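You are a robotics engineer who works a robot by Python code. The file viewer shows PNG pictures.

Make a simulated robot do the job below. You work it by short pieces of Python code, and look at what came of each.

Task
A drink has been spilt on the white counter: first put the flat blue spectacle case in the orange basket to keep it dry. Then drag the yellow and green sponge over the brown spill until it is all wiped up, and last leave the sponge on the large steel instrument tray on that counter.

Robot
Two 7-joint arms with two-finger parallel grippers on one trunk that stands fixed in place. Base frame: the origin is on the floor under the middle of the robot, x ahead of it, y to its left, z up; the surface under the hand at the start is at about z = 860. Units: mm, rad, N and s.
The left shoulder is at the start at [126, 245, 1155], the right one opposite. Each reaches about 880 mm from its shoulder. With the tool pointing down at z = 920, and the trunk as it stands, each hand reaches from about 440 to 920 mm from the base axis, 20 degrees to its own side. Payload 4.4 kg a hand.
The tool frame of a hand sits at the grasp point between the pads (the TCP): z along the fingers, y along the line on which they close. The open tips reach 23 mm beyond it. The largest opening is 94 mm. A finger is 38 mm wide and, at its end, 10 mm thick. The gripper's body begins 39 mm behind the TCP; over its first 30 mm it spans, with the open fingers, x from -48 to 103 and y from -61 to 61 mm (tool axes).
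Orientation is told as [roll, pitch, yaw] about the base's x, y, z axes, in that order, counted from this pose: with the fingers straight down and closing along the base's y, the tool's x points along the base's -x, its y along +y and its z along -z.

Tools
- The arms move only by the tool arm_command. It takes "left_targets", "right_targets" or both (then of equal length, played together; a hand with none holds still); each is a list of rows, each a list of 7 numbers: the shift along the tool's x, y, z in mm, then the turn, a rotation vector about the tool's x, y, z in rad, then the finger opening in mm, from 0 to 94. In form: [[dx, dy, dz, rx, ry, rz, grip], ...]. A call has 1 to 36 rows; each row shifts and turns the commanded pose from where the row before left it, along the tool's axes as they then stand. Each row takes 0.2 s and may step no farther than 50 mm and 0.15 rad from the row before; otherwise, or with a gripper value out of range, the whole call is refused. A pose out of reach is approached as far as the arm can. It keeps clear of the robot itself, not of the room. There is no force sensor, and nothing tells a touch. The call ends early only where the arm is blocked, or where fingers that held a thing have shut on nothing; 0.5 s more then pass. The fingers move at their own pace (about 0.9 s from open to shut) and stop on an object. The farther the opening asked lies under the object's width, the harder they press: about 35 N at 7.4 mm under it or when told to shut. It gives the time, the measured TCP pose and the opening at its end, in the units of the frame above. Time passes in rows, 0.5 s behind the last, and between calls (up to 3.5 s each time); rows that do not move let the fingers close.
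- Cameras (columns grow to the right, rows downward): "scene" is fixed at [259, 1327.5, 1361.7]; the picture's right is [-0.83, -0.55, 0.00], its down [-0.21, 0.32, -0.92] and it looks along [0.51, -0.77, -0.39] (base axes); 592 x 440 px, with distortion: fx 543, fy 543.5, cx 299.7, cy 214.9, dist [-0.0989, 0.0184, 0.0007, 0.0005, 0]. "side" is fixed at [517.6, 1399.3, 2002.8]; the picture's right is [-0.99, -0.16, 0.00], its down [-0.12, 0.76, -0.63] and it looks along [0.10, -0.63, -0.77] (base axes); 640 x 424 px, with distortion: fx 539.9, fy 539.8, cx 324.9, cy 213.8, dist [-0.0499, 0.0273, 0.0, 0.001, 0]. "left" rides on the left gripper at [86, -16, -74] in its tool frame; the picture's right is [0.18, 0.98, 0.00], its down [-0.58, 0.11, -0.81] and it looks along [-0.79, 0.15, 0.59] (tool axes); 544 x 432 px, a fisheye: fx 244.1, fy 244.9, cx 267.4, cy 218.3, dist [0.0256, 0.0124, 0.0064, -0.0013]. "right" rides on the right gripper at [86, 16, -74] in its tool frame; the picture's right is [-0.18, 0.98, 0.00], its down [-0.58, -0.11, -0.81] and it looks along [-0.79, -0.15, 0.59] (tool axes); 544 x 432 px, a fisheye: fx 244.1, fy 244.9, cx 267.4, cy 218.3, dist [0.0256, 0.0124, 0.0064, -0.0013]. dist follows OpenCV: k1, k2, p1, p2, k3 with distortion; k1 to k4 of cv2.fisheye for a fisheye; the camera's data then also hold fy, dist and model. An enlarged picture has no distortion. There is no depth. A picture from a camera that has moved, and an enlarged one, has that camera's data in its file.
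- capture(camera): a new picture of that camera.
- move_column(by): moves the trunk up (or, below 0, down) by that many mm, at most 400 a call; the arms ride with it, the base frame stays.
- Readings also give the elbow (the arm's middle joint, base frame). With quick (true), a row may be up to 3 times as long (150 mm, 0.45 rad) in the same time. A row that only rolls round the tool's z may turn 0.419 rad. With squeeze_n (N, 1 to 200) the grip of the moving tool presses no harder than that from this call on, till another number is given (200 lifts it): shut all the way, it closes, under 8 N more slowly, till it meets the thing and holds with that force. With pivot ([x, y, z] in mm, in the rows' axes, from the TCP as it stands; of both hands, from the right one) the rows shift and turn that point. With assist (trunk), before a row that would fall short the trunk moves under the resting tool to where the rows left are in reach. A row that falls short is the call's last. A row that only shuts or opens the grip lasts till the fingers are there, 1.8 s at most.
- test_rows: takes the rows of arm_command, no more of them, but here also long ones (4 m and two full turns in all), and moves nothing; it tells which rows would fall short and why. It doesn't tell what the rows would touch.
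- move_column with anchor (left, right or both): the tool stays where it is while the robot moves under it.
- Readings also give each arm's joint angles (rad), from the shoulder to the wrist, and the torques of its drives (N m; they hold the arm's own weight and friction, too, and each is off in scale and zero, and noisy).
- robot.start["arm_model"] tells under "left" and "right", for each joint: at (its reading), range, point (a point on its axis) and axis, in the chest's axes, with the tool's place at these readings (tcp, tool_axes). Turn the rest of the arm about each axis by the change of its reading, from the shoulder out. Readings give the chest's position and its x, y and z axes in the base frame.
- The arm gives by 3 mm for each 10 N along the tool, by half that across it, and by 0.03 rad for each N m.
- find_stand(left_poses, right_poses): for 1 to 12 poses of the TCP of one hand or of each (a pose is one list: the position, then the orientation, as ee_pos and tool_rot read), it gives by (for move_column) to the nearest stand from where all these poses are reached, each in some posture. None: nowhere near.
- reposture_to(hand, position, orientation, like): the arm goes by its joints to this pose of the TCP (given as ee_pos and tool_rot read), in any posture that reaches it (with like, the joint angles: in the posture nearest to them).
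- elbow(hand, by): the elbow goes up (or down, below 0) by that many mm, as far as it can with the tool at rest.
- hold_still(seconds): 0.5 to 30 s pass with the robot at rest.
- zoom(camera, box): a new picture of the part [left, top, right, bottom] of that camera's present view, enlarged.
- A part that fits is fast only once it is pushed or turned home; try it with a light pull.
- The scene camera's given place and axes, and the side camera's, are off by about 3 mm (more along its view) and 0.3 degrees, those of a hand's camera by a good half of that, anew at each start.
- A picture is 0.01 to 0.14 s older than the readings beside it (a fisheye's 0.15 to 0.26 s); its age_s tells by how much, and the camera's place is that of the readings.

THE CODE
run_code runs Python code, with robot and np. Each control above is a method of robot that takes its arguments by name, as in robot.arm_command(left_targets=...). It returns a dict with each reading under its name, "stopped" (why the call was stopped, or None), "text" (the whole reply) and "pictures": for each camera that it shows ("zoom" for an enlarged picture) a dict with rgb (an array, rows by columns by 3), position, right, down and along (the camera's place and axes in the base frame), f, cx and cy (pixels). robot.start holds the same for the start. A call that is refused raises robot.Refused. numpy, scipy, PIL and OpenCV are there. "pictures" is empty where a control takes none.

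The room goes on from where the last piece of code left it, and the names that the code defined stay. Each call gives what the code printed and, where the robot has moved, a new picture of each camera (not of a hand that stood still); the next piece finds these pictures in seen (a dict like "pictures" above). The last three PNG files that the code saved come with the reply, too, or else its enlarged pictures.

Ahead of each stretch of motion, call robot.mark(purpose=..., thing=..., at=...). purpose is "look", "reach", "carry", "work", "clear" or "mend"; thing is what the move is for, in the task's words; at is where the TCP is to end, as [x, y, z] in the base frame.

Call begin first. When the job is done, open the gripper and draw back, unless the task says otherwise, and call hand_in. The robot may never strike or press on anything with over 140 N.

Request:
begin()

```text
The code runs in /workdir/runs/start0.
t: 0.0
left_ee_pos: [369.3, 427.9, 1073.1]
left_tool_rot: [0.001, 0.0, -0.001]
left_grip_width: 94.0
left_joint angles: [-0.206, 1.393, 0.874, 2.421, 1.756, -1.901, 0.714]
left_joint torques: [1.59, 14.61, 7.98, -0.85, -0.01, -0.15, 0.25]
left_elbow: [106.1, 616.8, 1116.7]
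right_ee_pos: [560.4, 70.3, 1101.3]
right_tool_rot: [0.001, -0.002, 0.0]
right_grip_width: 94.1
right_joint angles: [1.824, 0.539, -1.023, 1.735, -1.536, 1.82, -1.557]
right_joint torques: [24.91, 5.93, 8.89, 0.72, 0.01, 0.09, 0.09]
right_elbow: [533.4, -266.8, 1177.4]
trunk travel left (down, up): [-167.0, 222.0]
chest position: [111.9, -0.5, 1158.5]
chest axes: [[0.9495, -0.0004, -0.3137], [0.0004, 1.0, 0.0], [0.3137, -0.0001, 0.9495]]
at 0 s; pictures: scene, right, left, side
```

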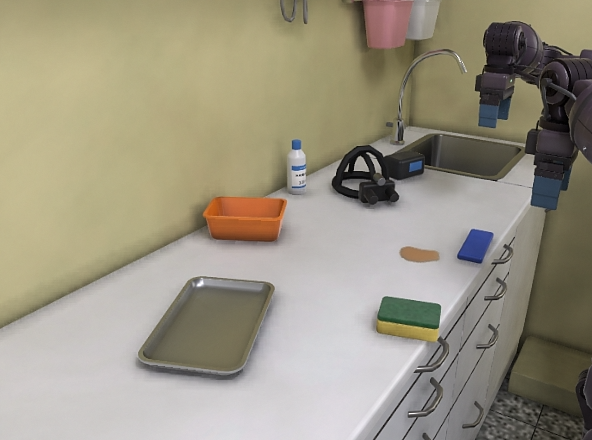

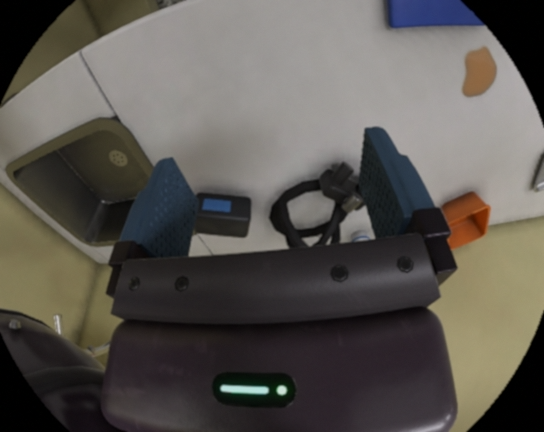

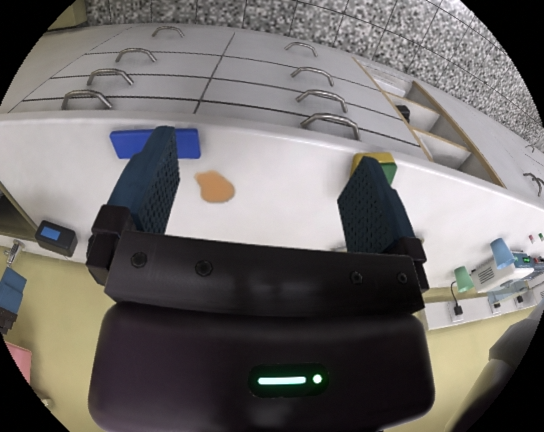

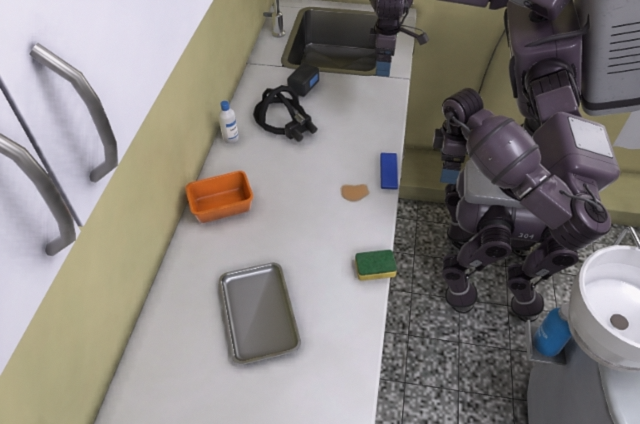

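```python
import json
from PIL import Image
st=robot.start
print(st.keys())
for k,p in st['pictures'].items():
    print(k,{a:(b if a!='rgb' else b.shape) for a,b in p.items()})
print(st['arm_model'])
Z={}
def zoom(cam,box,name):
    r=robot.zoom(camera=cam,box=box)
    p=r['pictures']['zoom']; Z[name]=p
    Image.fromarray(p['rgb']).save(name+'.png')
    print(name,{a:(b if a!='rgb' else b.shape) for a,b in p.items()})
    return p
zoom('side',[325,135,425,215],'side_case')
zoom('scene',[390,205,510,285],'scene_case')
zoom('side',[335,230,415,295],'side_sponge')
```

```text
dict_keys(['stopped', 'text', 't', 'left_ee_pos', 'left_tool_rot', 'left_grip_width', 'left_joint angles', 'left_joint torques', 'left_elbow', 'right_ee_pos', 'right_tool_rot', 'right_grip_width', 'right_joint angles', 'right_joint torques', 'right_elbow', 'trunk travel left (down, up)', 'chest position', 'chest axes', 'pictures', 'arm_model'])
scene {'position': array([ 259. , 1327.5, 1361.7]), 'right': array([-0.8343, -0.5513,  0.    ]), 'down': array([-0.2128,  0.3219, -0.9225]), 'along': array([ 0.5086, -0.7697, -0.3859]), 'f': 543.0, 'cx': 299.7, 'cy': 214.9, 'fy': 543.5, 'dist': array([-0.0989,  0.0184,  0.0007,  0.0005,  0.    ]), 'model': 'radial', 'age_s': 0.095, 'rgb': (440, 592, 3)}
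right {'position': array([ 474.8,   87.1, 1174.1]), 'right': array([1.859e-01, 9.825e-01, 3.000e-04]), 'down': array([ 0.5819, -0.1104,  0.8057]), 'along': array([ 0.7917, -0.1496, -0.5923]), 'f': 244.1, 'cx': 267.4, 'cy': 218.3, 'fy': 244.9, 'dist': array([ 0.0256,  0.0124,  0.0064, -0.0013]), 'model': 'fisheye', 'age_s': 0.207, 'rgb': (432, 544, 3)}
left {'position': array([ 280.9,  413.2, 1146.4]), 'right': array([-0.184 ,  0.9829, -0.0019]), 'down': array([0.582 , 0.1104, 0.8057]), 'along': array([ 0.7922,  0.1472, -0.5923]), 'f': 244.1, 'cx': 267.4, 'cy': 218.3, 'fy': 244.9, 'dist': array([ 0.0256,  0.0124,  0.0064, -0.0013]), 'model': 'fisheye', 'age_s': 0.176, 'rgb': (432, 544, 3)}
side {'position': array([ 517.6, 1399.3, 2002.8]), 'right': array([-0.9869, -0.1615,  0.    ]), 'down': array([-0.1249,  0.7636, -0.6335]), 'along': array([ 0.1023, -0.6252, -0.7738]), 'f': 539.9, 'cx': 324.9, 'cy': 213.8, 'fy': 539.8, 'dist': array([-0.0499,  0.0273,  0.    ,  0.001 ,  0.    ]), 'model': 'radial', 'age_s': 0.096, 'rgb': (424, 640, 3)}
{'left': {'at': [-0.20612, 1.39312, 0.87493, 2.4206, 1.7551, -1.90154, 0.71367], 'range': [[-1.15192, 2.96706], [-0.40143, 2.56563], [-2.56563, 2.56563], [0.03491, 2.51327], [-2.86234, 2.86234], [-2.00713, 2.00713], [-3.00197, 3.00197]], 'point': [[20.0, 170.8, 0.0], [15.5, 244.6, 0.4], [5.0, 354.9, -18.4], [4.6, 617.7, -42.7], [84.7, 574.0, 27.3], [220.3, 428.5, 152.5], [237.6, 428.5, 100.3]], 'axis': [[0.0, -0.9553, -0.2955], [0.9788, 0.0605, -0.1955], [0.0941, -0.9814, 0.1675], [0.6347, -0.0705, -0.7695], [-0.5769, 0.6192, -0.5326], [-0.6217, -0.7559, -0.2053], [-0.3137, 0.0001, 0.9495]], 'slides': [False, False, False, False, False, False, False], 'tcp': [271.1, 428.5, -1.3], 'tool_axes': [[-0.9495, 0.0001, -0.3137], [0.0001, 1.0, 0.0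], [0.3137, -0.0001, -0.9495]]}, 'right': {'at': [1.82404, 0.53843, -1.02346, 1.73486, -1.53641, 1.82108, -1.55718], 'range': [[-1.15192, 2.96706], [-0.40143, 2.56563], [-2.56563, 2.56563], [0.03491, 2.51327], [-2.86234, 2.86234], [-2.00713, 2.00713], [-3.00197, 3.00197]], 'point': [[20.0, -170.8, 0.0], [41.2, -236.7, 26.1], [146.8, -254.0, 60.1], [395.4, -263.9, 148.3], [415.3, -156.7, 184.8], [394.2, 71.0, 239.2], [411.4, 71.0, 186.9]], 'axis': [[0.0, -0.9553, 0.2955], [0.2506, -0.2861, -0.9249], [0.9407, -0.1537, 0.3024], [-0.333, -0.248, 0.9098], [-0.0896, 0.9688, 0.2312], [-0.9496, -0.013, -0.3133], [0.3134, 0.0001, -0.9496]], 'slides': [False, False, False, False, False, False, False], 'tcp': [445.0, 71.0, 85.3], 'tool_axes': [[-0.9496, 0.0005, -0.3134], [0.0005, 1.0, 0.0002], [0.3134, 0.0001, -0.9496]]}}
side_case {'position': array([ 517.6, 1399.3, 2002.8]), 'right': array([-0.9869, -0.1615,  0.    ]), 'down': array([-0.1249,  0.7636, -0.6335]), 'along': array([ 0.1023, -0.6252, -0.7738]), 'f': 2843.6, 'cx': 55.6, 'cy': 416.1, 'age_s': 0.096, 'rgb': (422, 640, 3)}
scene_case {'position': array([ 259. , 1327.5, 1361.7]), 'right': array([-0.8343, -0.5513,  0.    ]), 'down': array([-0.2128,  0.3219, -0.9225]), 'along': array([ 0.5086, -0.7697, -0.3859]), 'f': 2609.9, 'cx': -435.2, 'cy': 75.3, 'age_s': 0.095, 'rgb': (444, 592, 3)}
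side_sponge {'position': array([ 517.6, 1399.3, 2002.8]), 'right': array([-0.9869, -0.1615,  0.    ]), 'down': array([-0.1249,  0.7636, -0.6335]), 'along': array([ 0.1023, -0.6252, -0.7738]), 'f': 3498.2, 'cx': -5.3, 'cy': -104.9, 'age_s': 0.096, 'rgb': (422, 640, 3)}
at 0 s; pictures: side_case.png, scene_case.png, side_sponge.png
```

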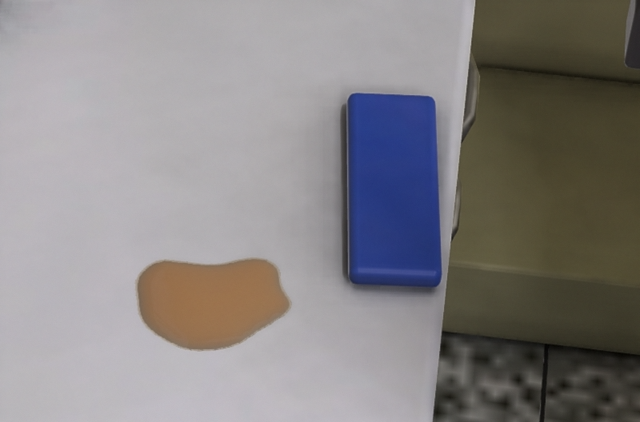

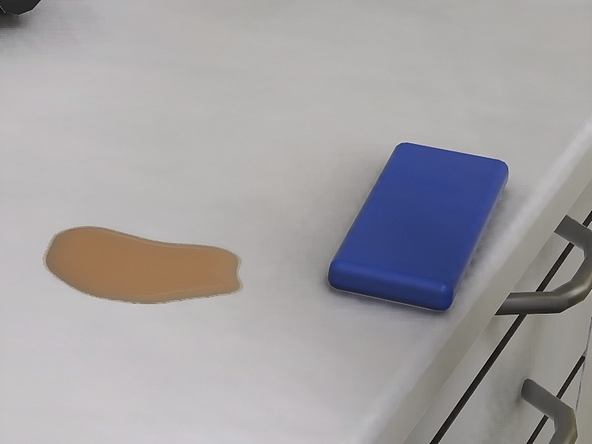

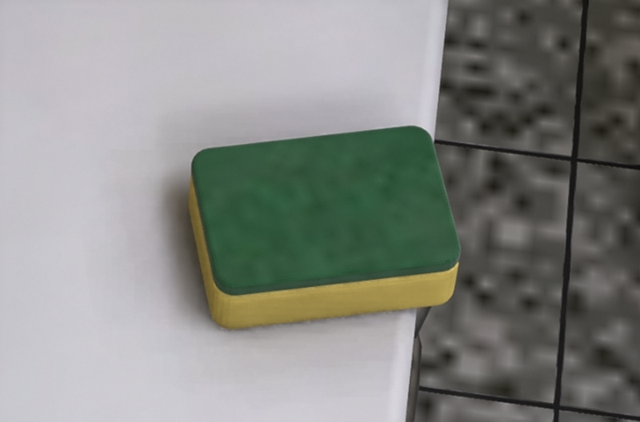

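```python
zoom('scene',[355,275,465,355],'scene_sponge')
zoom('side',[170,155,270,235],'side_basket')
zoom('scene',[190,175,300,255],'scene_basket')
```

```text
scene_sponge {'position': array([ 259. , 1327.5, 1361.7]), 'right': array([-0.8343, -0.5513,  0.    ]), 'down': array([-0.2128,  0.3219, -0.9225]), 'along': array([ 0.5086, -0.7697, -0.3859]), 'f': 2858.4, 'cx': -291.5, 'cy': -310.3, 'age_s': 0.095, 'rgb': (444, 592, 3)}
side_basket {'position': array([ 517.6, 1399.3, 2002.8]), 'right': array([-0.9869, -0.1615,  0.    ]), 'down': array([-0.1249,  0.7636, -0.6335]), 'along': array([ 0.1023, -0.6252, -0.7738]), 'f': 2834.8, 'cx': 872.9, 'cy': 310.2, 'age_s': 0.096, 'rgb': (422, 640, 3)}
scene_basket {'position': array([ 259. , 1327.5, 1361.7]), 'right': array([-0.8343, -0.5513,  0.    ]), 'down': array([-0.2128,  0.3219, -0.9225]), 'along': array([ 0.5086, -0.7697, -0.3859]), 'f': 2907.6, 'cx': 590.5, 'cy': 221.4, 'age_s': 0.095, 'rgb': (444, 592, 3)}
at 0 s; pictures: scene_sponge.png, side_basket.png, scene_basket.png
```

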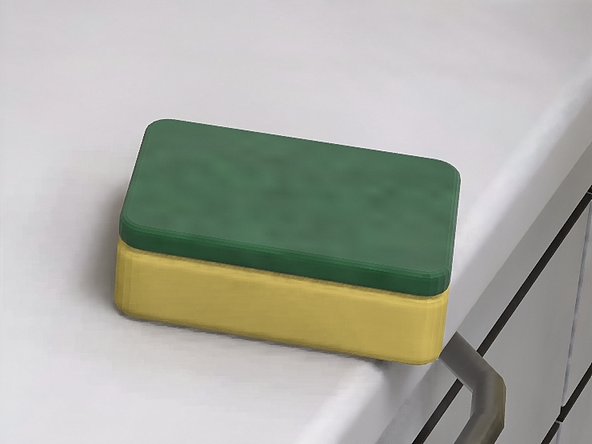

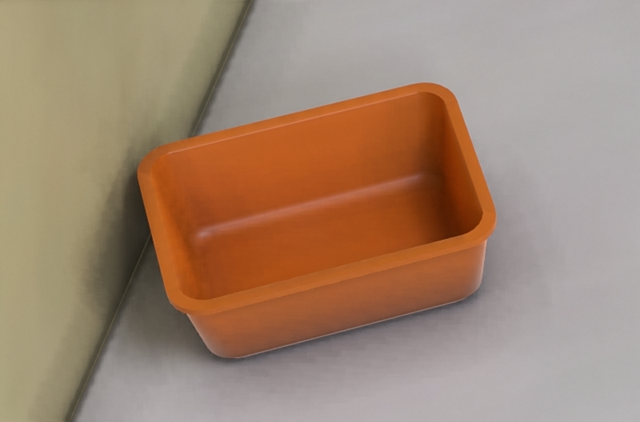

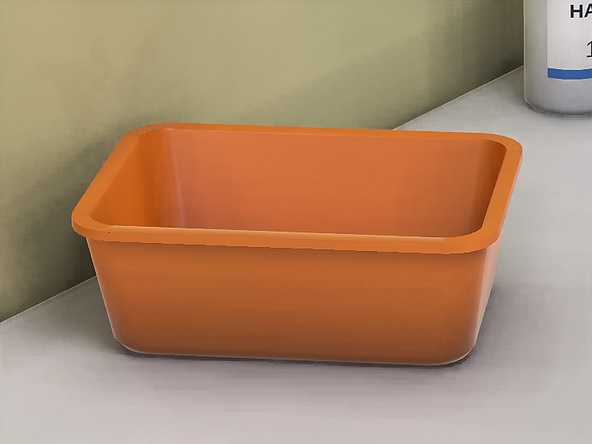

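```python
zoom('side',[190,250,330,375],'side_tray')
zoom('scene',[125,260,290,390],'scene_tray')
zoom('left',[90,100,260,230],'left_case')
```

```text
side_tray {'position': array([ 517.6, 1399.3, 2002.8]), 'right': array([-0.9869, -0.1615,  0.    ]), 'down': array([-0.1249,  0.7636, -0.6335]), 'along': array([ 0.1023, -0.6252, -0.7738]), 'f': 1805.7, 'cx': 538.8, 'cy': -121.1, 'age_s': 0.096, 'rgb': (422, 640, 3)}
scene_tray {'position': array([ 259. , 1327.5, 1361.7]), 'right': array([-0.8343, -0.5513,  0.    ]), 'down': array([-0.2128,  0.3219, -0.9225]), 'along': array([ 0.5086, -0.7697, -0.3859]), 'f': 1806.6, 'cx': 608.7, 'cy': -150.1, 'age_s': 0.095, 'rgb': (444, 592, 3)}
left_case {'position': array([ 280.9,  413.2, 1146.4]), 'right': array([-0.184 ,  0.9829, -0.0019]), 'down': array([0.582 , 0.1104, 0.8057]), 'along': array([ 0.7922,  0.1472, -0.5923]), 'f': 593.3, 'cx': 561.8, 'cy': 441.6, 'age_s': 0.176, 'rgb': (544, 544, 3)}
at 0 s; pictures: side_tray.png, scene_tray.png, left_case.png
```

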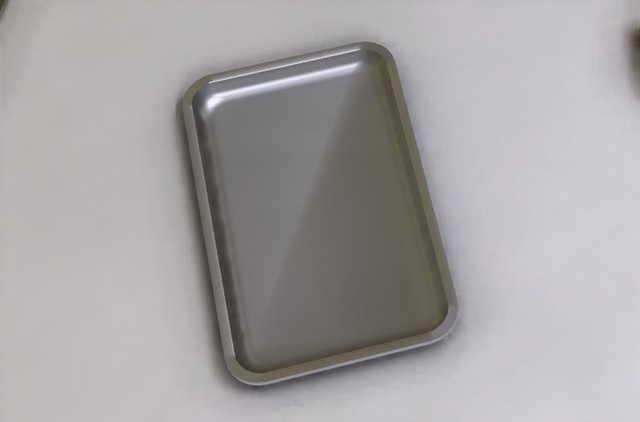

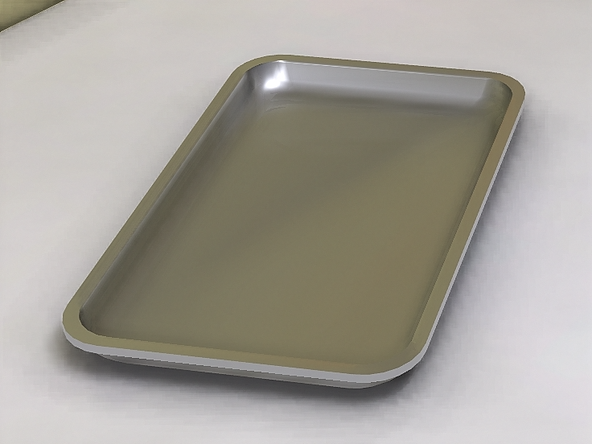

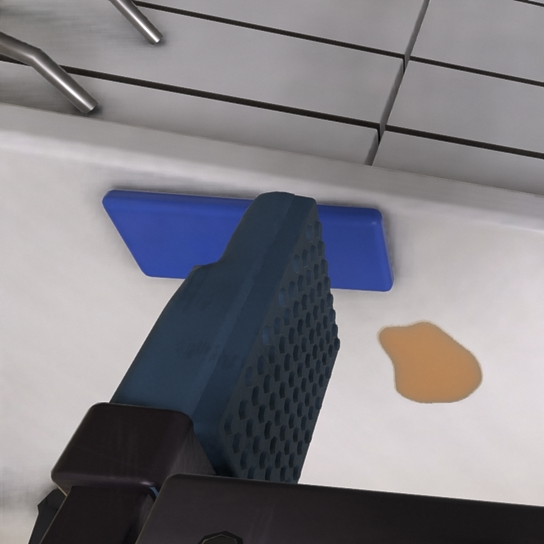

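```python
import cv2
np.set_printoptions(precision=1,suppress=True)
def ray(p,uv):
    u,v=uv
    if 'dist' in p:
        K=np.array([[p['f'],0,p['cx']],[0,p['fy'],p['cy']],[0,0,1]])
        pt=np.array([[[u,v]]],float)
        if p['model']=='fisheye': x,y=cv2.fisheye.undistortPoints(pt,K,np.array(p['dist']))[0,0]
        else: x,y=cv2.undistortPoints(pt,K,np.array(p['dist']))[0,0]
    else:
        x=(u-p['cx'])/p['f']; y=(v-p['cy'])/p['f']
    d=np.array(p['right'])*x+np.array(p['down'])*y+np.array(p['along'])
    return np.array(p['position'],float),d/np.linalg.norm(d)
def onz(p,uv,z):
    o,d=ray(p,uv); return o+d*(z-o[2])/d[2]
def tri(*obs):
    A=np.zeros((3,3));b=np.zeros(3);rs=[]
    for p,uv in obs:
        o,d=ray(p,uv);M=np.eye(3)-np.outer(d,d);A+=M;b+=M@o;rs.append((o,M))
    X=np.linalg.solve(A,b)
    return X,[round(float(np.linalg.norm(M@(X-o))),1) for o,M in rs]
def proj(p,X):
    X=np.atleast_2d(X)-np.array(p['position'])
    c=np.stack([X@p['right'],X@p['down'],X@p['along']],1)
    if 'dist' in p:
        K=np.array([[p['f'],0,p['cx']],[0,p['fy'],p['cy']],[0,0,1]])
        if p['model']=='fisheye': return cv2.fisheye.projectPoints(c[None],np.zeros(3),np.zeros(3),K,np.array(p['dist']))[0][0]
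        return cv2.projectPoints(c,np.zeros(3),np.zeros(3),K,np.array(p['dist']))[0][:,0]
    return np.stack([c[:,0]/c[:,2]*p['f']+p['cx'],c[:,1]/c[:,2]*p['f']+p['cy']],1)
zoom('right',[370,0,520,110],'right_case')
def brown(p):
    im=p['rgb'].astype(int)
    hsv=cv2.cvtColor(p['rgb'],cv2.COLOR_RGB2HSV)
    m=((hsv[...,0]>8)&(hsv[...,0]<19)&(hsv[...,1]>70)&(hsv[...,2]>100)).astype(np.uint8)
    n,lab,stt,cen=cv2.connectedComponentsWithStats(m)
    i=1+np.argmax(stt[1:,4])
    c,_=cv2.findContours((lab==i).astype(np.uint8),cv2.RETR_EXTERNAL,cv2.CHAIN_APPROX_NONE)
    return cen[i],c[0][:,0]
obs=[]
for n in ['side_case','scene_case','left_case','right_case']:
    c,cont=brown(Z[n]); obs.append((Z[n],c))
    P=np.array([onz(Z[n],q,860) for q in cont])
    print(n,c,onz(Z[n],c,860),P.min(0),P.max(0))
print('spill',tri(*obs))
print('case')
for a,b,c in [((349,95),(398,143),(146,277)),((435,97),(508,162),(102,195)),((440,272),(452,290),(380,212)),((350,270),(330,265),(391,291))]:
    print(tri((Z['side_case'],a),(Z['scene_case'],b),(Z['left_case'],c)))
print('sponge')
for a,b in [((189,151),(150,116)),((428,123),(464,163)),((464,258),(449,279)),((218,288),(116,223))]:
    print(tri((Z['side_sponge'],a),(Z['scene_sponge'],b)))
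print(tri((Z['side_sponge'],(219,331)),(Z['scene_sponge'],(113,315))))
print('basket')
for a,b in [((132,153),(130,122)),((447,76),(527,134)),((503,230),(495,243)),((176,313),(62,227))]:
    print(tri((Z['side_basket'],a),(Z['scene_basket'],b)))
print('tray')
for a,b in [((178,81),(243,51)),((387,36),(532,75)),((466,332),(412,373)),((231,389),(48,336))]:
    print(tri((Z['side_tray'],a),(Z['scene_tray'],b)))
```

```text
right_case {'position': array([ 474.8,   87.1, 1174.1]), 'right': array([0.2, 1. , 0. ]), 'down': array([ 0.6, -0.1,  0.8]), 'along': array([ 0.8, -0.1, -0.6]), 'f': 325.8, 'cx': -154.7, 'cy': 698.4, 'age_s': 0.207, 'rgb': (544, 544, 3)}
side_case [209.6 300.7] [600.  383.6 860. ] [558.1 349.4 860. ] [639.7 417.8 860. ]
scene_case [139.3 266.4] [601.3 367.7 860. ] [559.7 332.8 860. ] [642.6 402.7 860. ]
left_case [429.6 363.4] [591.2 377.7 860. ] [553.6 344.8 860. ] [633.6 413.3 860. ]
right_case [275.3 399.3] [593.4 381.6 860. ] [556.8 348.  860. ] [638.6 416.4 860. ]
spill (array([596.1, 379.6, 860.7]), [5.2, 5.2, 4.3, 3.2])
case
(array([538.9, 221.6, 873.1]), [5.0, 4.7, 2.6])
(array([490.3, 217.4, 873.6]), [4.3, 5.2, 4.2])
(array([476.2, 352.1, 872.5]), [3.9, 4.7, 5.3])
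(array([525.2, 356.5, 872.3]), [3.7, 4.5, 3.2])
sponge
(array([567.1, 619.7, 900.5]), [2.8, 2.8])
(array([477.4, 591.8, 900.2]), [2.7, 2.7])
(array([459.3, 652.5, 900.6]), [2.1, 2.1])
(array([548.6, 681. , 902. ]), [2.6, 2.6])
(array([547.3, 680.3, 870.8]), [2.0, 2.0])
basket
(array([1049.4,  487. ,  929.6]), [3.8, 3.8])
(array([903.3, 407.4, 929.5]), [4.3, 4.3])
(array([848.8, 506.8, 928.9]), [3.8, 3.8])
(array([994. , 586.4, 930. ]), [2.9, 2.9])
tray
(array([893.3, 727.1, 887.9]), [2.5, 2.5])
(array([750.4, 662.4, 887.2]), [3.4, 3.4])
(array([647.8, 886.9, 890.9]), [3.6, 3.6])
(array([791.9, 947.9, 886.4]), [3.9, 3.9])
at 0 s; pictures: right_case.png
```

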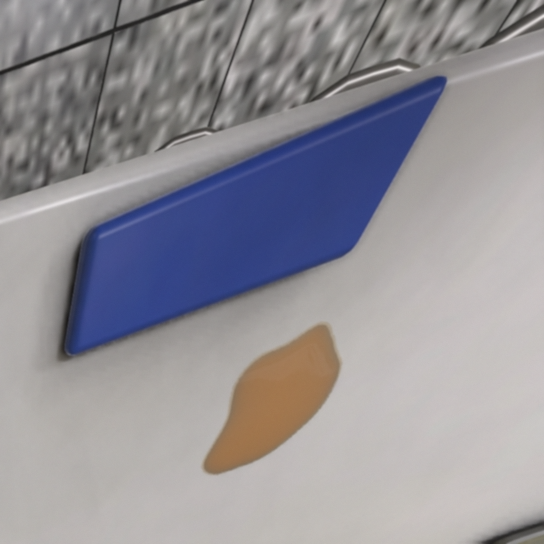

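```python
np.set_printoptions(precision=3,suppress=True)
zoom('scene',[505,140,592,220],'scene_lh')
zoom('scene',[455,70,535,140],'scene_rh')
zoom('side',[345,20,435,90],'side_rh')
```

```text
scene_lh {'position': array([ 259. , 1327.5, 1361.7]), 'right': array([-0.834, -0.551,  0.   ]), 'down': array([-0.213,  0.322, -0.922]), 'along': array([ 0.509, -0.77 , -0.386]), 'f': 2925.8, 'cx': -1076.6, 'cy': 416.5, 'age_s': 0.095, 'rgb': (444, 592, 3)}
scene_rh {'position': array([ 259. , 1327.5, 1361.7]), 'right': array([-0.834, -0.551,  0.   ]), 'down': array([-0.213,  0.322, -0.922]), 'along': array([ 0.509, -0.77 , -0.386]), 'f': 3303.3, 'cx': -915.5, 'cy': 904.2, 'age_s': 0.095, 'rgb': (444, 592, 3)}
side_rh {'position': array([ 517.6, 1399.3, 2002.8]), 'right': array([-0.987, -0.162,  0.   ]), 'down': array([-0.125,  0.764, -0.633]), 'along': array([ 0.102, -0.625, -0.774]), 'f': 3207.0, 'cx': -68.8, 'cy': 1159.7, 'age_s': 0.096, 'rgb': (422, 640, 3)}
at 0 s; pictures: scene_lh.png, scene_rh.png, side_rh.png
```

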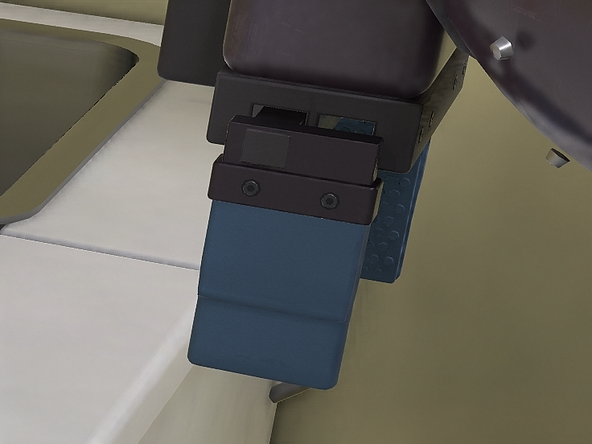

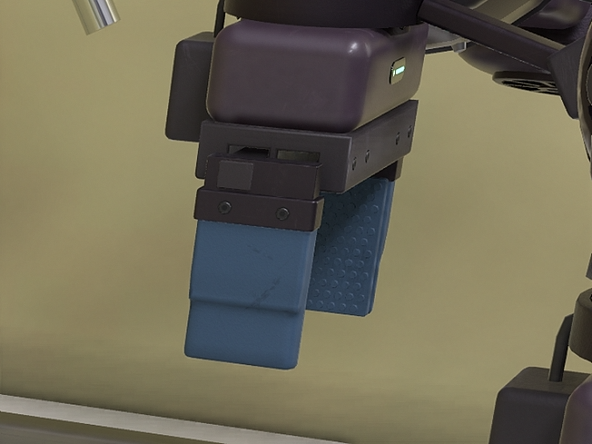

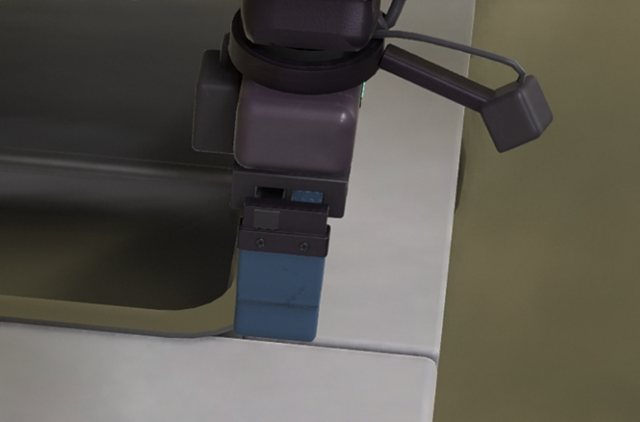

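```python
zoom('side',[415,120,505,200],'side_lh')
zoom('left',[330,130,420,210],'left_sponge')
zoom('scene',[450,222,502,270],'scene_case2')
```

```text
side_lh {'position': array([ 517.6, 1399.3, 2002.8]), 'right': array([-0.987, -0.162,  0.   ]), 'down': array([-0.125,  0.764, -0.633]), 'along': array([ 0.102, -0.625, -0.774]), 'f': 2831.8, 'cx': -391.5, 'cy': 494.9, 'age_s': 0.096, 'rgb': (422, 640, 3)}
left_sponge {'position': array([ 280.9,  413.2, 1146.4]), 'right': array([-0.184,  0.983, -0.002]), 'down': array([0.582, 0.11 , 0.806]), 'along': array([ 0.792,  0.147, -0.592]), 'f': 1128.6, 'cx': -295.9, 'cy': 533.6, 'age_s': 0.176, 'rgb': (544, 544, 3)}
scene_case2 {'position': array([ 259. , 1327.5, 1361.7]), 'right': array([-0.834, -0.551,  0.   ]), 'down': array([-0.213,  0.322, -0.922]), 'along': array([ 0.509, -0.77 , -0.386]), 'f': 4949.1, 'cx': -1329.4, 'cy': -64.7, 'age_s': 0.095, 'rgb': (444, 592, 3)}
at 0 s; pictures: side_lh.png, left_sponge.png, scene_case2.png
```

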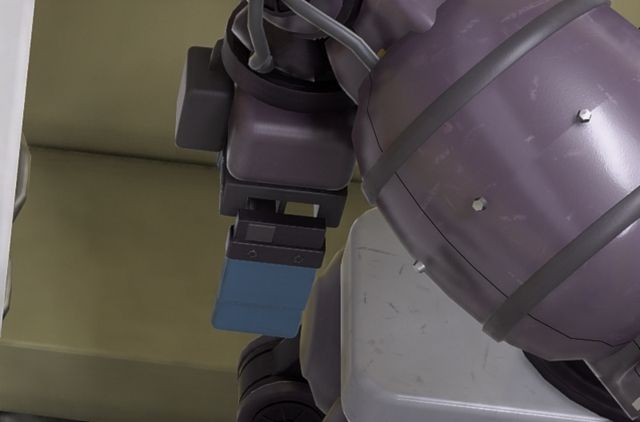

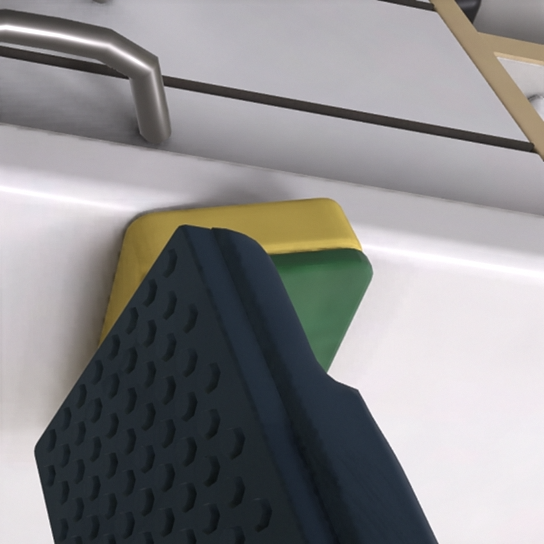

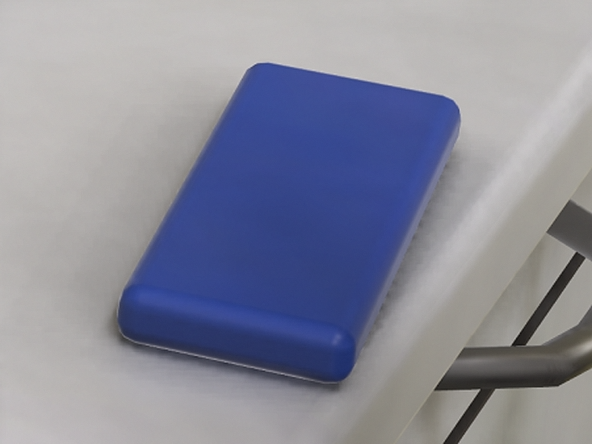

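```python
from scipy.optimize import least_squares
from scipy.spatial.transform import Rotation as Rot
LT=np.array(st['left_ee_pos'])+[0,56,-22.3]; RT=np.array(st['right_ee_pos'])+[0,56,-22.3]
known=[('scene_lh',(261,376.5),LT),('scene_rh',(239.5,363.5),RT),('side_rh',(274.5,338.5),RT),('side_lh',(254,333),LT)]
for n,uv,X in known: print(n,uv,proj(Z[n],X))
pts={}
pts['spill']=[(n,tuple(o[1])) for n,o in zip(['side_case','scene_case','left_case','right_case'],obs)]
# better spill centroid: centroid on the plane, projected back
for i,n in enumerate(['side_case','scene_case','left_case','right_case']):
    c,cont=brown(Z[n]); P=np.array([onz(Z[n],q,860) for q in cont])[:,:2].astype(np.float32)
    M=cv2.moments(P); cc=[M['m10']/M['m00'],M['m01']/M['m00'],860]
    pts['spill'][i]=(n,tuple(proj(Z[n],cc)[0])); print(n,cc,M['m00'])
for i,(a,b) in enumerate([((189,151),(150,116)),((428,123),(464,163)),((464,258),(449,279)),((218,288),(116,223)),((219,331),(113,315))]): pts['sp%d'%i]=[('side_sponge',a),('scene_sponge',b)]
for i,(a,b) in enumerate([((132,153),(130,122)),((447,76),(527,134)),((503,230),(495,243)),((176,313),(62,227))]): pts['bk%d'%i]=[('side_basket',a),('scene_basket',b)]
for i,(a,b) in enumerate([((178,81),(243,51)),((387,36),(532,75)),((466,332),(412,379)),((231,389),(48,336))]): pts['tr%d'%i]=[('side_tray',a),('scene_tray',b)]
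for i,(a,b,c,d) in enumerate([((349,95),(398,143),(146,277),(70,353)),((435,97),(508,162),(102,195),(92,234)),((440,272),(452,290),(380,214),(446,80)),((350,270),(330,265),(391,291),(351,252))]): pts['cs%d'%i]=[('side_case',a),('scene_case',b),('left_case',c),('right_case',d)]
pts['scrL1']=[('scene_lh',(251,188)),('side_lh',(252,253))]
pts['scrL2']=[('scene_lh',(330,201)),('side_lh',(298,258))]
pts['scrR1']=[('scene_rh',(225,207)),('side_rh',(260,242))]
pts['scrR2']=[('scene_rh',(283,214)),('side_rh',(305,246))]
cams=['scene','side','left','right']
def corr(p,d):
    q=dict(p); R=Rot.from_rotvec(d[3:]).as_matrix()
    q['position']=np.array(p['position'])+d[:3]
    for k in ['right','down','along']: q[k]=R@np.array(p[k])
    return q
names=list(pts)
X0=np.array([tri(*[(Z[n],uv) for n,uv in pts[k]])[0] for k in names])
def res(x):
    D={c:x[6*i:6*i+6] for i,c in enumerate(cams)}; X=x[24:].reshape(-1,3); r=[]
    for c in cams:
        s=1 if c in('scene','side') else .55
        r+=list(D[c][:3]/(3*s))+list(D[c][3:]/(np.radians(.25)*s))
    def e(n,uv,P,s):
        o,d=ray(corr(Z[n],D[n.split('_')[0]]),uv); v=P-o
        return list((v-d*(v@d))/s)
    for n,uv,P in known: r+=e(n,uv,P,1.)
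    for k,P in zip(names,X):
        for n,uv in pts[k]: r+=e(n,uv,P,.5 if k[:3] in('spi','scr') else 1.3)
    return np.array(r)
sol=least_squares(res,np.r_[np.zeros(24),X0.ravel()],x_scale=np.r_[np.tile([1,1,1,.001,.001,.001],4),np.ones(X0.size)])
D={c:sol.x[6*i:6*i+6] for i,c in enumerate(cams)}
print(sol.cost,D)
PX=dict(zip(names,sol.x[24:].reshape(-1,3)))
for k in names: print(k,PX[k].round(1))
```

```text
scene_lh (261, 376.5) [[245.774 387.357]]
scene_rh (239.5, 363.5) [[227.662 375.389]]
side_rh (274.5, 338.5) [[276.963 329.57 ]]
side_lh (254, 333) [[252.42  325.524]]
side_case [599.999529713434, 383.1670872112488, 860] 3922.1721078390256
scene_case [601.9444360600494, 367.02243051111685, 860] 4063.825246666558
left_case [594.3164022232182, 378.56283368775996, 860] 3879.1518920511007
right_case [598.5939109241704, 381.69007910289315, 860] 3972.0097882011905
14.731929859367424 {'scene': array([ 1.486,  0.29 , -1.083,  0.002,  0.002,  0.002]), 'side': array([ 1.101, -0.574, -0.133, -0.002, -0.001, -0.002]), 'left': array([ 3.195,  0.13 ,  1.981, -0.   , -0.002,  0.001]), 'right': array([ 1.215, -1.152,  0.144, -0.001, -0.001, -0.001])}
spill [600.2 379.  861.1]
sp0 [570.  612.3 892.9]
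sp1 [479.6 583.7 892.4]
sp2 [461.4 645.1 892.9]
sp3 [551.4 674.3 894.6]
sp4 [550.1 673.4 862.9]
bk0 [1056.4  478.7  921.8]
bk1 [909.3 398.  921.6]
bk2 [854.1 498.7 921.4]
bk3 [1000.2  579.4  922.7]
tr0 [898.5 721.6 880.8]
tr1 [754.7 655.9 879.7]
tr2 [651.8 881.4 880.4]
tr3 [795.8 944.6 880.3]
cs0 [540.9 220.6 872.6]
cs1 [493.3 215.8 872.6]
cs2 [479.4 351.6 872.4]
cs3 [527.2 356.6 872.8]
scrL1 [ 379.   489.6 1106.4]
scrL2 [ 358.9  489.3 1106.3]
scrR1 [ 571.3  131.8 1134.3]
scrR2 [ 550.9  131.6 1134.2]
at 0 s; pictures: none, as the robot has not moved
```

```python
R0=np.diag([-1.,1,-1])
def Rm(rpy): return Rot.from_euler('xyz',rpy).as_matrix()@R0
def rpy(R): return Rot.from_matrix(R@R0.T).as_euler('xyz')
for tilt in [0,.2,.4,.6,.8]:
    for back in [0,20,40]:
        p=[955-back*np.cos(.503),488.7-back*np.sin(.503),895]
        r=robot.find_stand(left_poses=[p+[0,-tilt,.503]])
        print(tilt,back,r['text'])
print(Rm([0,-.4,.503]))
```

```text
0 0 by: None
0 20 by: None
0 40 by: None
0.2 0 by: None
0.2 20 by: None
0.2 40 by: None
0.4 0 by: None
0.4 20 by: None
0.4 40 by: None
0.6 0 by: None
0.6 20 by: -100.0
0.6 40 by: -100.0
0.8 0 by: -100.0
0.8 20 by: -100.0
0.8 40 by: -100.0
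[[-0.807 -0.482  0.341]
 [-0.444  0.876  0.188]
 [-0.389  0.    -0.921]]
at 0 s; pictures: scene, side
```

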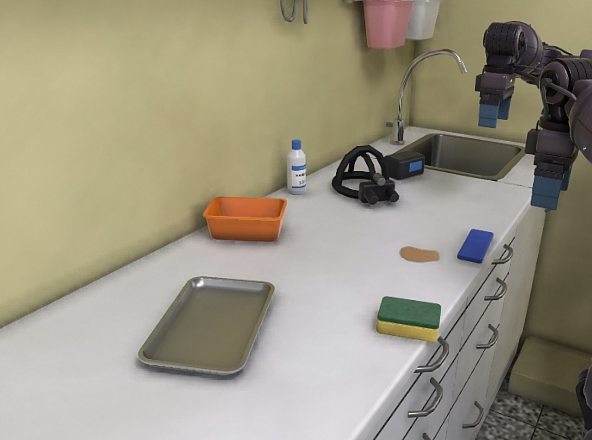

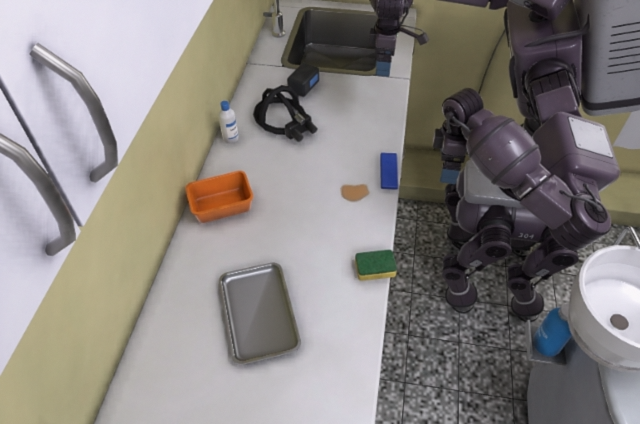

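```python
for z in [885,905]:
  print('z',z)
  for tilt in [0,.2,.3,.4,.5,.6,.7]:
    out=[]
    for back in [0,10,20,30,40,50,60]:
        p=[955-back*np.cos(.503),488.7-back*np.sin(.503),z]
        r=robot.find_stand(left_poses=[p+[0,-tilt,.503]])
        out.append(r['by'])
    print(tilt,out)
tc=np.mean([PX['tr%d'%i] for i in range(4)],0);print(tc)
for tilt in [0,.2,.3,.4,.5,.6,.7]:
    out=[]
    for p in [(775,801),(770,780),(765,760),(765,740),(750,760)]:
        r=robot.find_stand(left_poses=[list(p)+[895,0,-tilt,.6]])
        out.append(r['by'])
    print(tilt,out)
```

```text
z 885
0 [None, None, None, None, None, None, None]
0.2 [None, None, None, None, None, None, None]
0.3 [None, None, None, None, None, None, -100.0]
0.4 [None, None, None, None, None, -100.0, -100.0]
0.5 [None, None, None, -100.0, -100.0, -100.0, -100.0]
0.6 [None, None, -100.0, -100.0, -100.0, -100.0, -100.0]
0.7 [None, -100.0, -100.0, -100.0, -100.0, -100.0, -100.0]
z 905
0 [None, None, None, None, None, None, None]
0.2 [None, None, None, None, None, None, None]
0.3 [None, None, None, None, None, None, -100.0]
0.4 [None, None, None, None, None, -100.0, -100.0]
0.5 [None, None, None, -100.0, -100.0, -100.0, -100.0]
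0.6 [None, None, -100.0, -100.0, -100.0, -100.0, -100.0]
0.7 [None, -100.0, -100.0, -100.0, -100.0, -100.0, -100.0]
[775.181 800.861 880.316]
0 [None, None, None, None, None]
0.2 [None, None, None, None, None]
0.3 [None, None, None, None, None]
0.4 [None, None, None, -100.0, None]
0.5 [None, None, -100.0, -100.0, -100.0]
0.6 [None, None, -100.0, -100.0, -100.0]
0.7 [None, -100.0, -100.0, -100.0, -100.0]
at 0 s; pictures: scene, side
```

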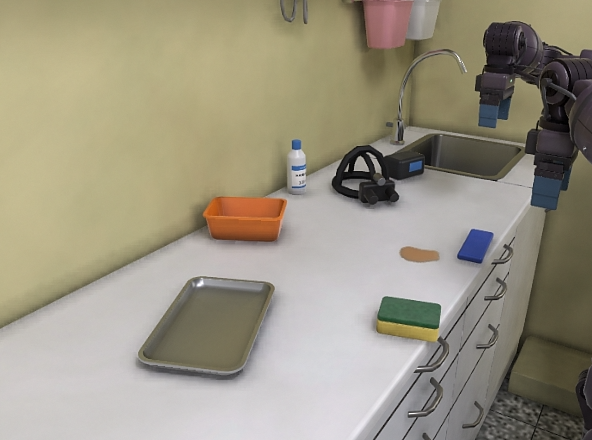

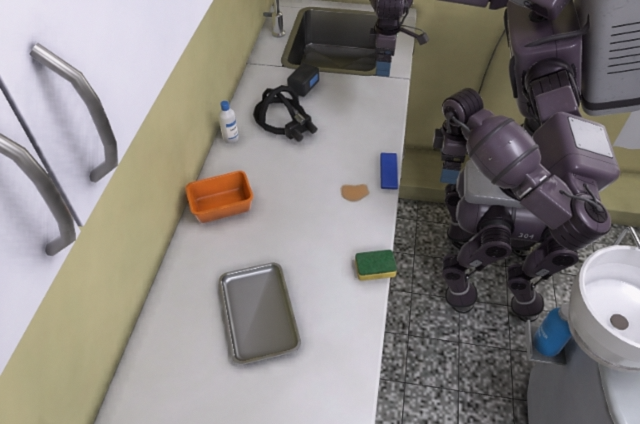

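```python
AM=st['arm_model']
def fk(q,side='left',chest=None,full=False):
    m=AM[side]; R=np.eye(3); t=np.zeros(3); P=[];A=[]
    for i in range(7):
        a=np.array(m['axis'][i]);a=a/np.linalg.norm(a);p=np.array(m['point'][i])
        P.append(R@p+t);A.append(R@a)
        Ri=Rot.from_rotvec(a*(q[i]-m['at'][i])).as_matrix()
        t=t+R@(p-Ri@p);R=R@Ri
    tcp=R@np.array(m['tcp'])+t; Rt=R@np.array(m['tool_axes']).T
    if chest is None: chest=CH
    c,Rc=chest
    if full: return Rc@tcp+c,Rc@Rt,np.array(P)@Rc.T+c,np.array(A)@Rc.T
    return Rc@tcp+c,Rc@Rt
CH=(np.array(st['chest position']),np.array(st['chest axes']).T)
print(fk(st['left_joint angles'],full=True))
import time
t0=time.time()
# envelope: tool pointing down, y=245
for z in [300,500,700,900,1100]:
    out=[];last='x'
    for x in range(500,1000,10):
        b=robot.find_stand(left_poses=[[x,245,z,0,0,0]])['by']
        if b!=last: out.append((x,b)); last=b
    print(z,out,time.time()-t0)
```

```text
(array([ 368.935,  427.595, 1071.964]), array([[-1.   ,  0.001, -0.001],
       [ 0.001,  1.   , -0.001],
       [ 0.001, -0.001, -1.   ]]), array([[ 130.958,  170.292, 1152.226],
       [ 126.843,  244.094, 1154.016],
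       [ 111.019,  354.398, 1139.445],
       [ 103.128,  617.196, 1116.439],
       [ 201.135,  573.415, 1157.706],
       [ 369.095,  427.778, 1233.933],
       [ 369.096,  427.715, 1178.942]]), array([[-0.093, -0.955, -0.281],
       [ 0.868,  0.06 , -0.493],
       [ 0.142, -0.981,  0.13 ],
       [ 0.36 , -0.071, -0.93 ],
       [-0.715,  0.62 , -0.324],
       [-0.656, -0.755,  0.002],
       [ 0.001,  0.001,  1.   ]]))
300 [(500, -100.0), (570, None)] 3.8652689456939697
500 [(500, -100.0), (780, None)] 8.37418508529663
700 [(500, 0.0), (640, -100.0), (870, None)] 12.906214952468872
900 [(500, 0.0), (710, -100.0), (900, None)] 17.525463342666626
1100 [(500, 0.0), (710, -100.0), (860, None)] 21.773470401763916
at 0 s; pictures: scene, side
```

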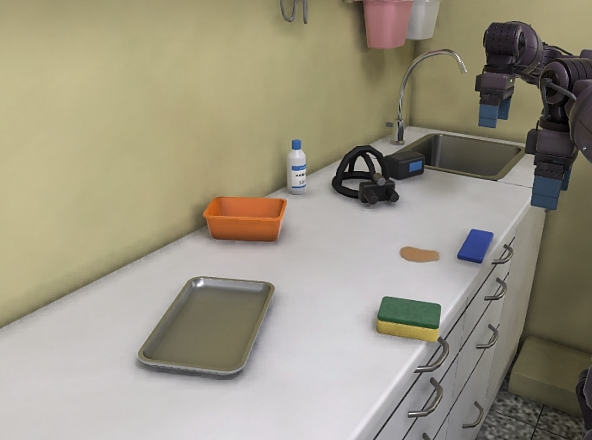

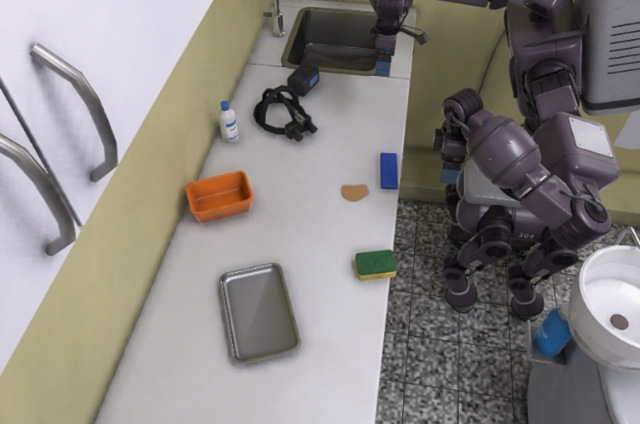

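```python
def row(p0,Ra,p1,Rb,g):
    return list(Ra.T@(np.array(p1)-np.array(p0)))+list(Rot.from_matrix(Ra.T@Rb).as_rotvec())+[g]
pL=np.array(st['left_ee_pos']);RL=Rm(st['left_tool_rot'])
for x in [820,850,870,890,910,930,950,980,1010]:
    r=robot.test_rows(left_targets=[row(pL,RL,[x,300,900],Rm([0,0,0]),94)])
    print(x,r['text'])
```

```text
820 left hand would fall short: row 1 (row 1: joint 1, 2 at its end (1 is at the shoulder); short by 146.0 mm and 0.0 rad; another posture of the arm reaches the last pose; with assist the robot looks for a place from which the rows are in reach)
850 left hand would fall short: row 1 (row 1: joint 1, 2 at its end (1 is at the shoulder); short by 172.0 mm and 0.0 rad; another posture of the arm reaches the last pose; with assist the robot looks for a place from which the rows are in reach)
870 left hand would fall short: row 1 (row 1: joint 1, 2 at its end (1 is at the shoulder); short by 189.0 mm and 0.0 rad; another posture of the arm reaches the last pose; with assist the robot looks for a place from which the rows are in reach)
890 left hand would fall short: row 1 (row 1: joint 1, 2 at its end (1 is at the shoulder); short by 207.0 mm and 0.0 rad; the last pose is in reach with the trunk moved by -100.0 mm; with assist the robot looks for a place from which the rows are in reach)
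910 left hand would fall short: row 1 (row 1: joint 1, 2 at its end (1 is at the shoulder); short by 225.0 mm and 0.0 rad; the last pose is in reach with the trunk moved by -100.0 mm; with assist the robot looks for a place from which the rows are in reach)
930 left hand would fall short: row 1 (row 1: joint 1, 2 at its end (1 is at the shoulder); short by 243.0 mm and 0.0 rad; the last pose is in reach with the trunk moved by -150.0 mm; with assist the robot looks for a place from which the rows are in reach)
950 left hand would fall short: row 1 (row 1: joint 1, 2 at its end (1 is at the shoulder); short by 261.0 mm and 0.0 rad; the last pose is in reach with the trunk moved by -100.0 mm; with assist the robot looks for a place from which the rows are in reach)
980 left hand would fall short: row 1 (row 1: joint 1, 2 at its end (1 is at the shoulder); short by 288.0 mm and 0.0 rad; the last pose is in reach with the trunk moved by -150.0 mm; with assist the robot looks for a place from which the rows are in reach)
1010 left hand would fall short: row 1 (row 1: joint 1, 2 at its end (1 is at the shoulder); short by 316.0 mm and 0.0 rad; no clear posture reaches the last pose from here; with assist the robot looks for a place from which the rows are in reach)
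at 0 s; pictures: scene, side
```

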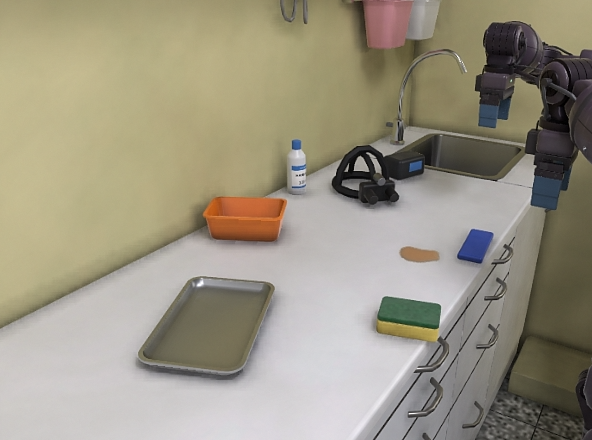

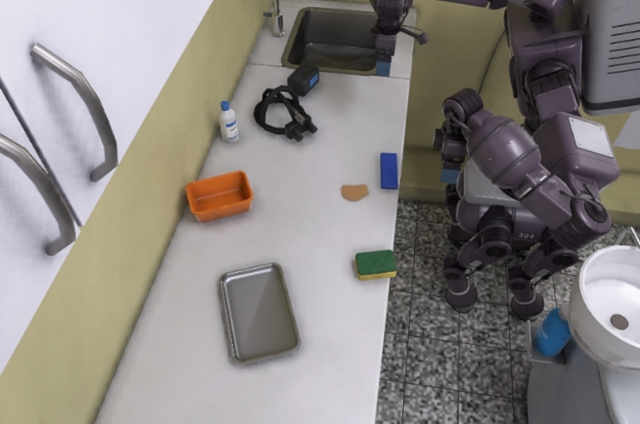

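```python
def C(n): return corr(Z[n],D[n.split('_')[0]])
for a,b in [((206,141),(219,212)),((411,170),(340,226)),((216,72),(221,181)),((422,100),(348,192))]:
    X,e=tri((C('scene_lh'),a),(C('side_lh'),b)); print('rail',(X-pL).round(1),e)
# rounded box fit to the silhouette of the case
def blue(p):
    im=p['rgb'].astype(float)
    m=((im[...,2]-im[...,0])>35).astype(np.uint8)
    m&=((im[...,2]-im[...,1])>28).astype(np.uint8)
    n,lab,stt,cen=cv2.connectedComponentsWithStats(m)
    keep=[i for i in range(1,n) if stt[i,4]>1500]
    ys,xs=np.nonzero(np.isin(lab,keep))
    return np.stack([xs,ys],1).astype(float)
dirs=np.array([[np.cos(a),np.sin(a)] for a in np.linspace(0,2*np.pi,72,endpoint=False)])
rng=np.random.default_rng(0);S=rng.normal(size=(500,3));S/=np.linalg.norm(S,axis=1)[:,None]
def rbox(c,yaw,L,W,H,r):
    cs=np.array([[i*(L/2-r),j*(W/2-r),k*(H/2-r)] for i in(-1,1) for j in(-1,1) for k in(-1,1)])
    P=(cs[:,None]+r*S[None]).reshape(-1,3)
    return P@Rot.from_euler('z',yaw).as_matrix().T+c
vs=['side_case','scene_case2','left_case','right_case']
sup={n:(blue(Z[n])@dirs.T).max(0)+.4 for n in vs}
def rs(x):
    P=rbox(x[:3],*x[3:]);r=[]
    for n in vs:
        p=C(n); sc=np.linalg.norm(proj(p,x[:3]+np.array(p['right']))-proj(p,x[:3]))
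        r+=list(((proj(p,P)@dirs.T).max(0)-sup[n])/sc)
    return np.array(r)
s=least_squares(rs,[510,286,868,1.67,140,50,15,4],loss='soft_l1'); print(s.x,np.std(s.fun)); case=s.x
def rows_through(p,R,wps):
    out=[]
    for q,o,g in wps:
        Rb=Rm(o); out.append(row(p,R,q,Rb,g)); p,R=np.array(q,float),Rb
    return out
w=[([508,305,960],[0,0,-1.47],75),([508,305,886],[0,0,-1.47],75),([508,305,980],[0,0,-1.47],45),([700,380,990],[0,0,0],45),([820,420,990],[0,0,.5],45)]
print(robot.test_rows(left_targets=rows_through(pL,RL,w)))
```

```text
rail [25.7 44.9 39.6] [0.2, 0.2]
rail [-27.   46.7  41. ] [0.2, 0.2]
rail [27.1 45.2 59.2] [0.7, 0.7]
rail [-26.3  45.3  60.4] [0.5, 0.5]
[510.05  286.171 868.652   1.672 138.276  48.933  14.036   4.609] 0.4889119643829557
{'stopped': None, 'text': 'left hand would fall short: row 5 (row 5: joint 1, 2 at its end (1 is at the shoulder); short by 104.0 mm and 0.401 rad; another posture of the arm reaches the last pose; with assist the robot looks for a place from which the rows are in reach)', 'left hand would fall short': 'row 5 (row 5: joint 1, 2 at its end (1 is at the shoulder); short by 104.0 mm and 0.401 rad; another posture of the arm reaches the last pose; with assist the robot looks for a place from which the rows are in reach)', 'pictures': {}}
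at 0 s; pictures: scene, side
```

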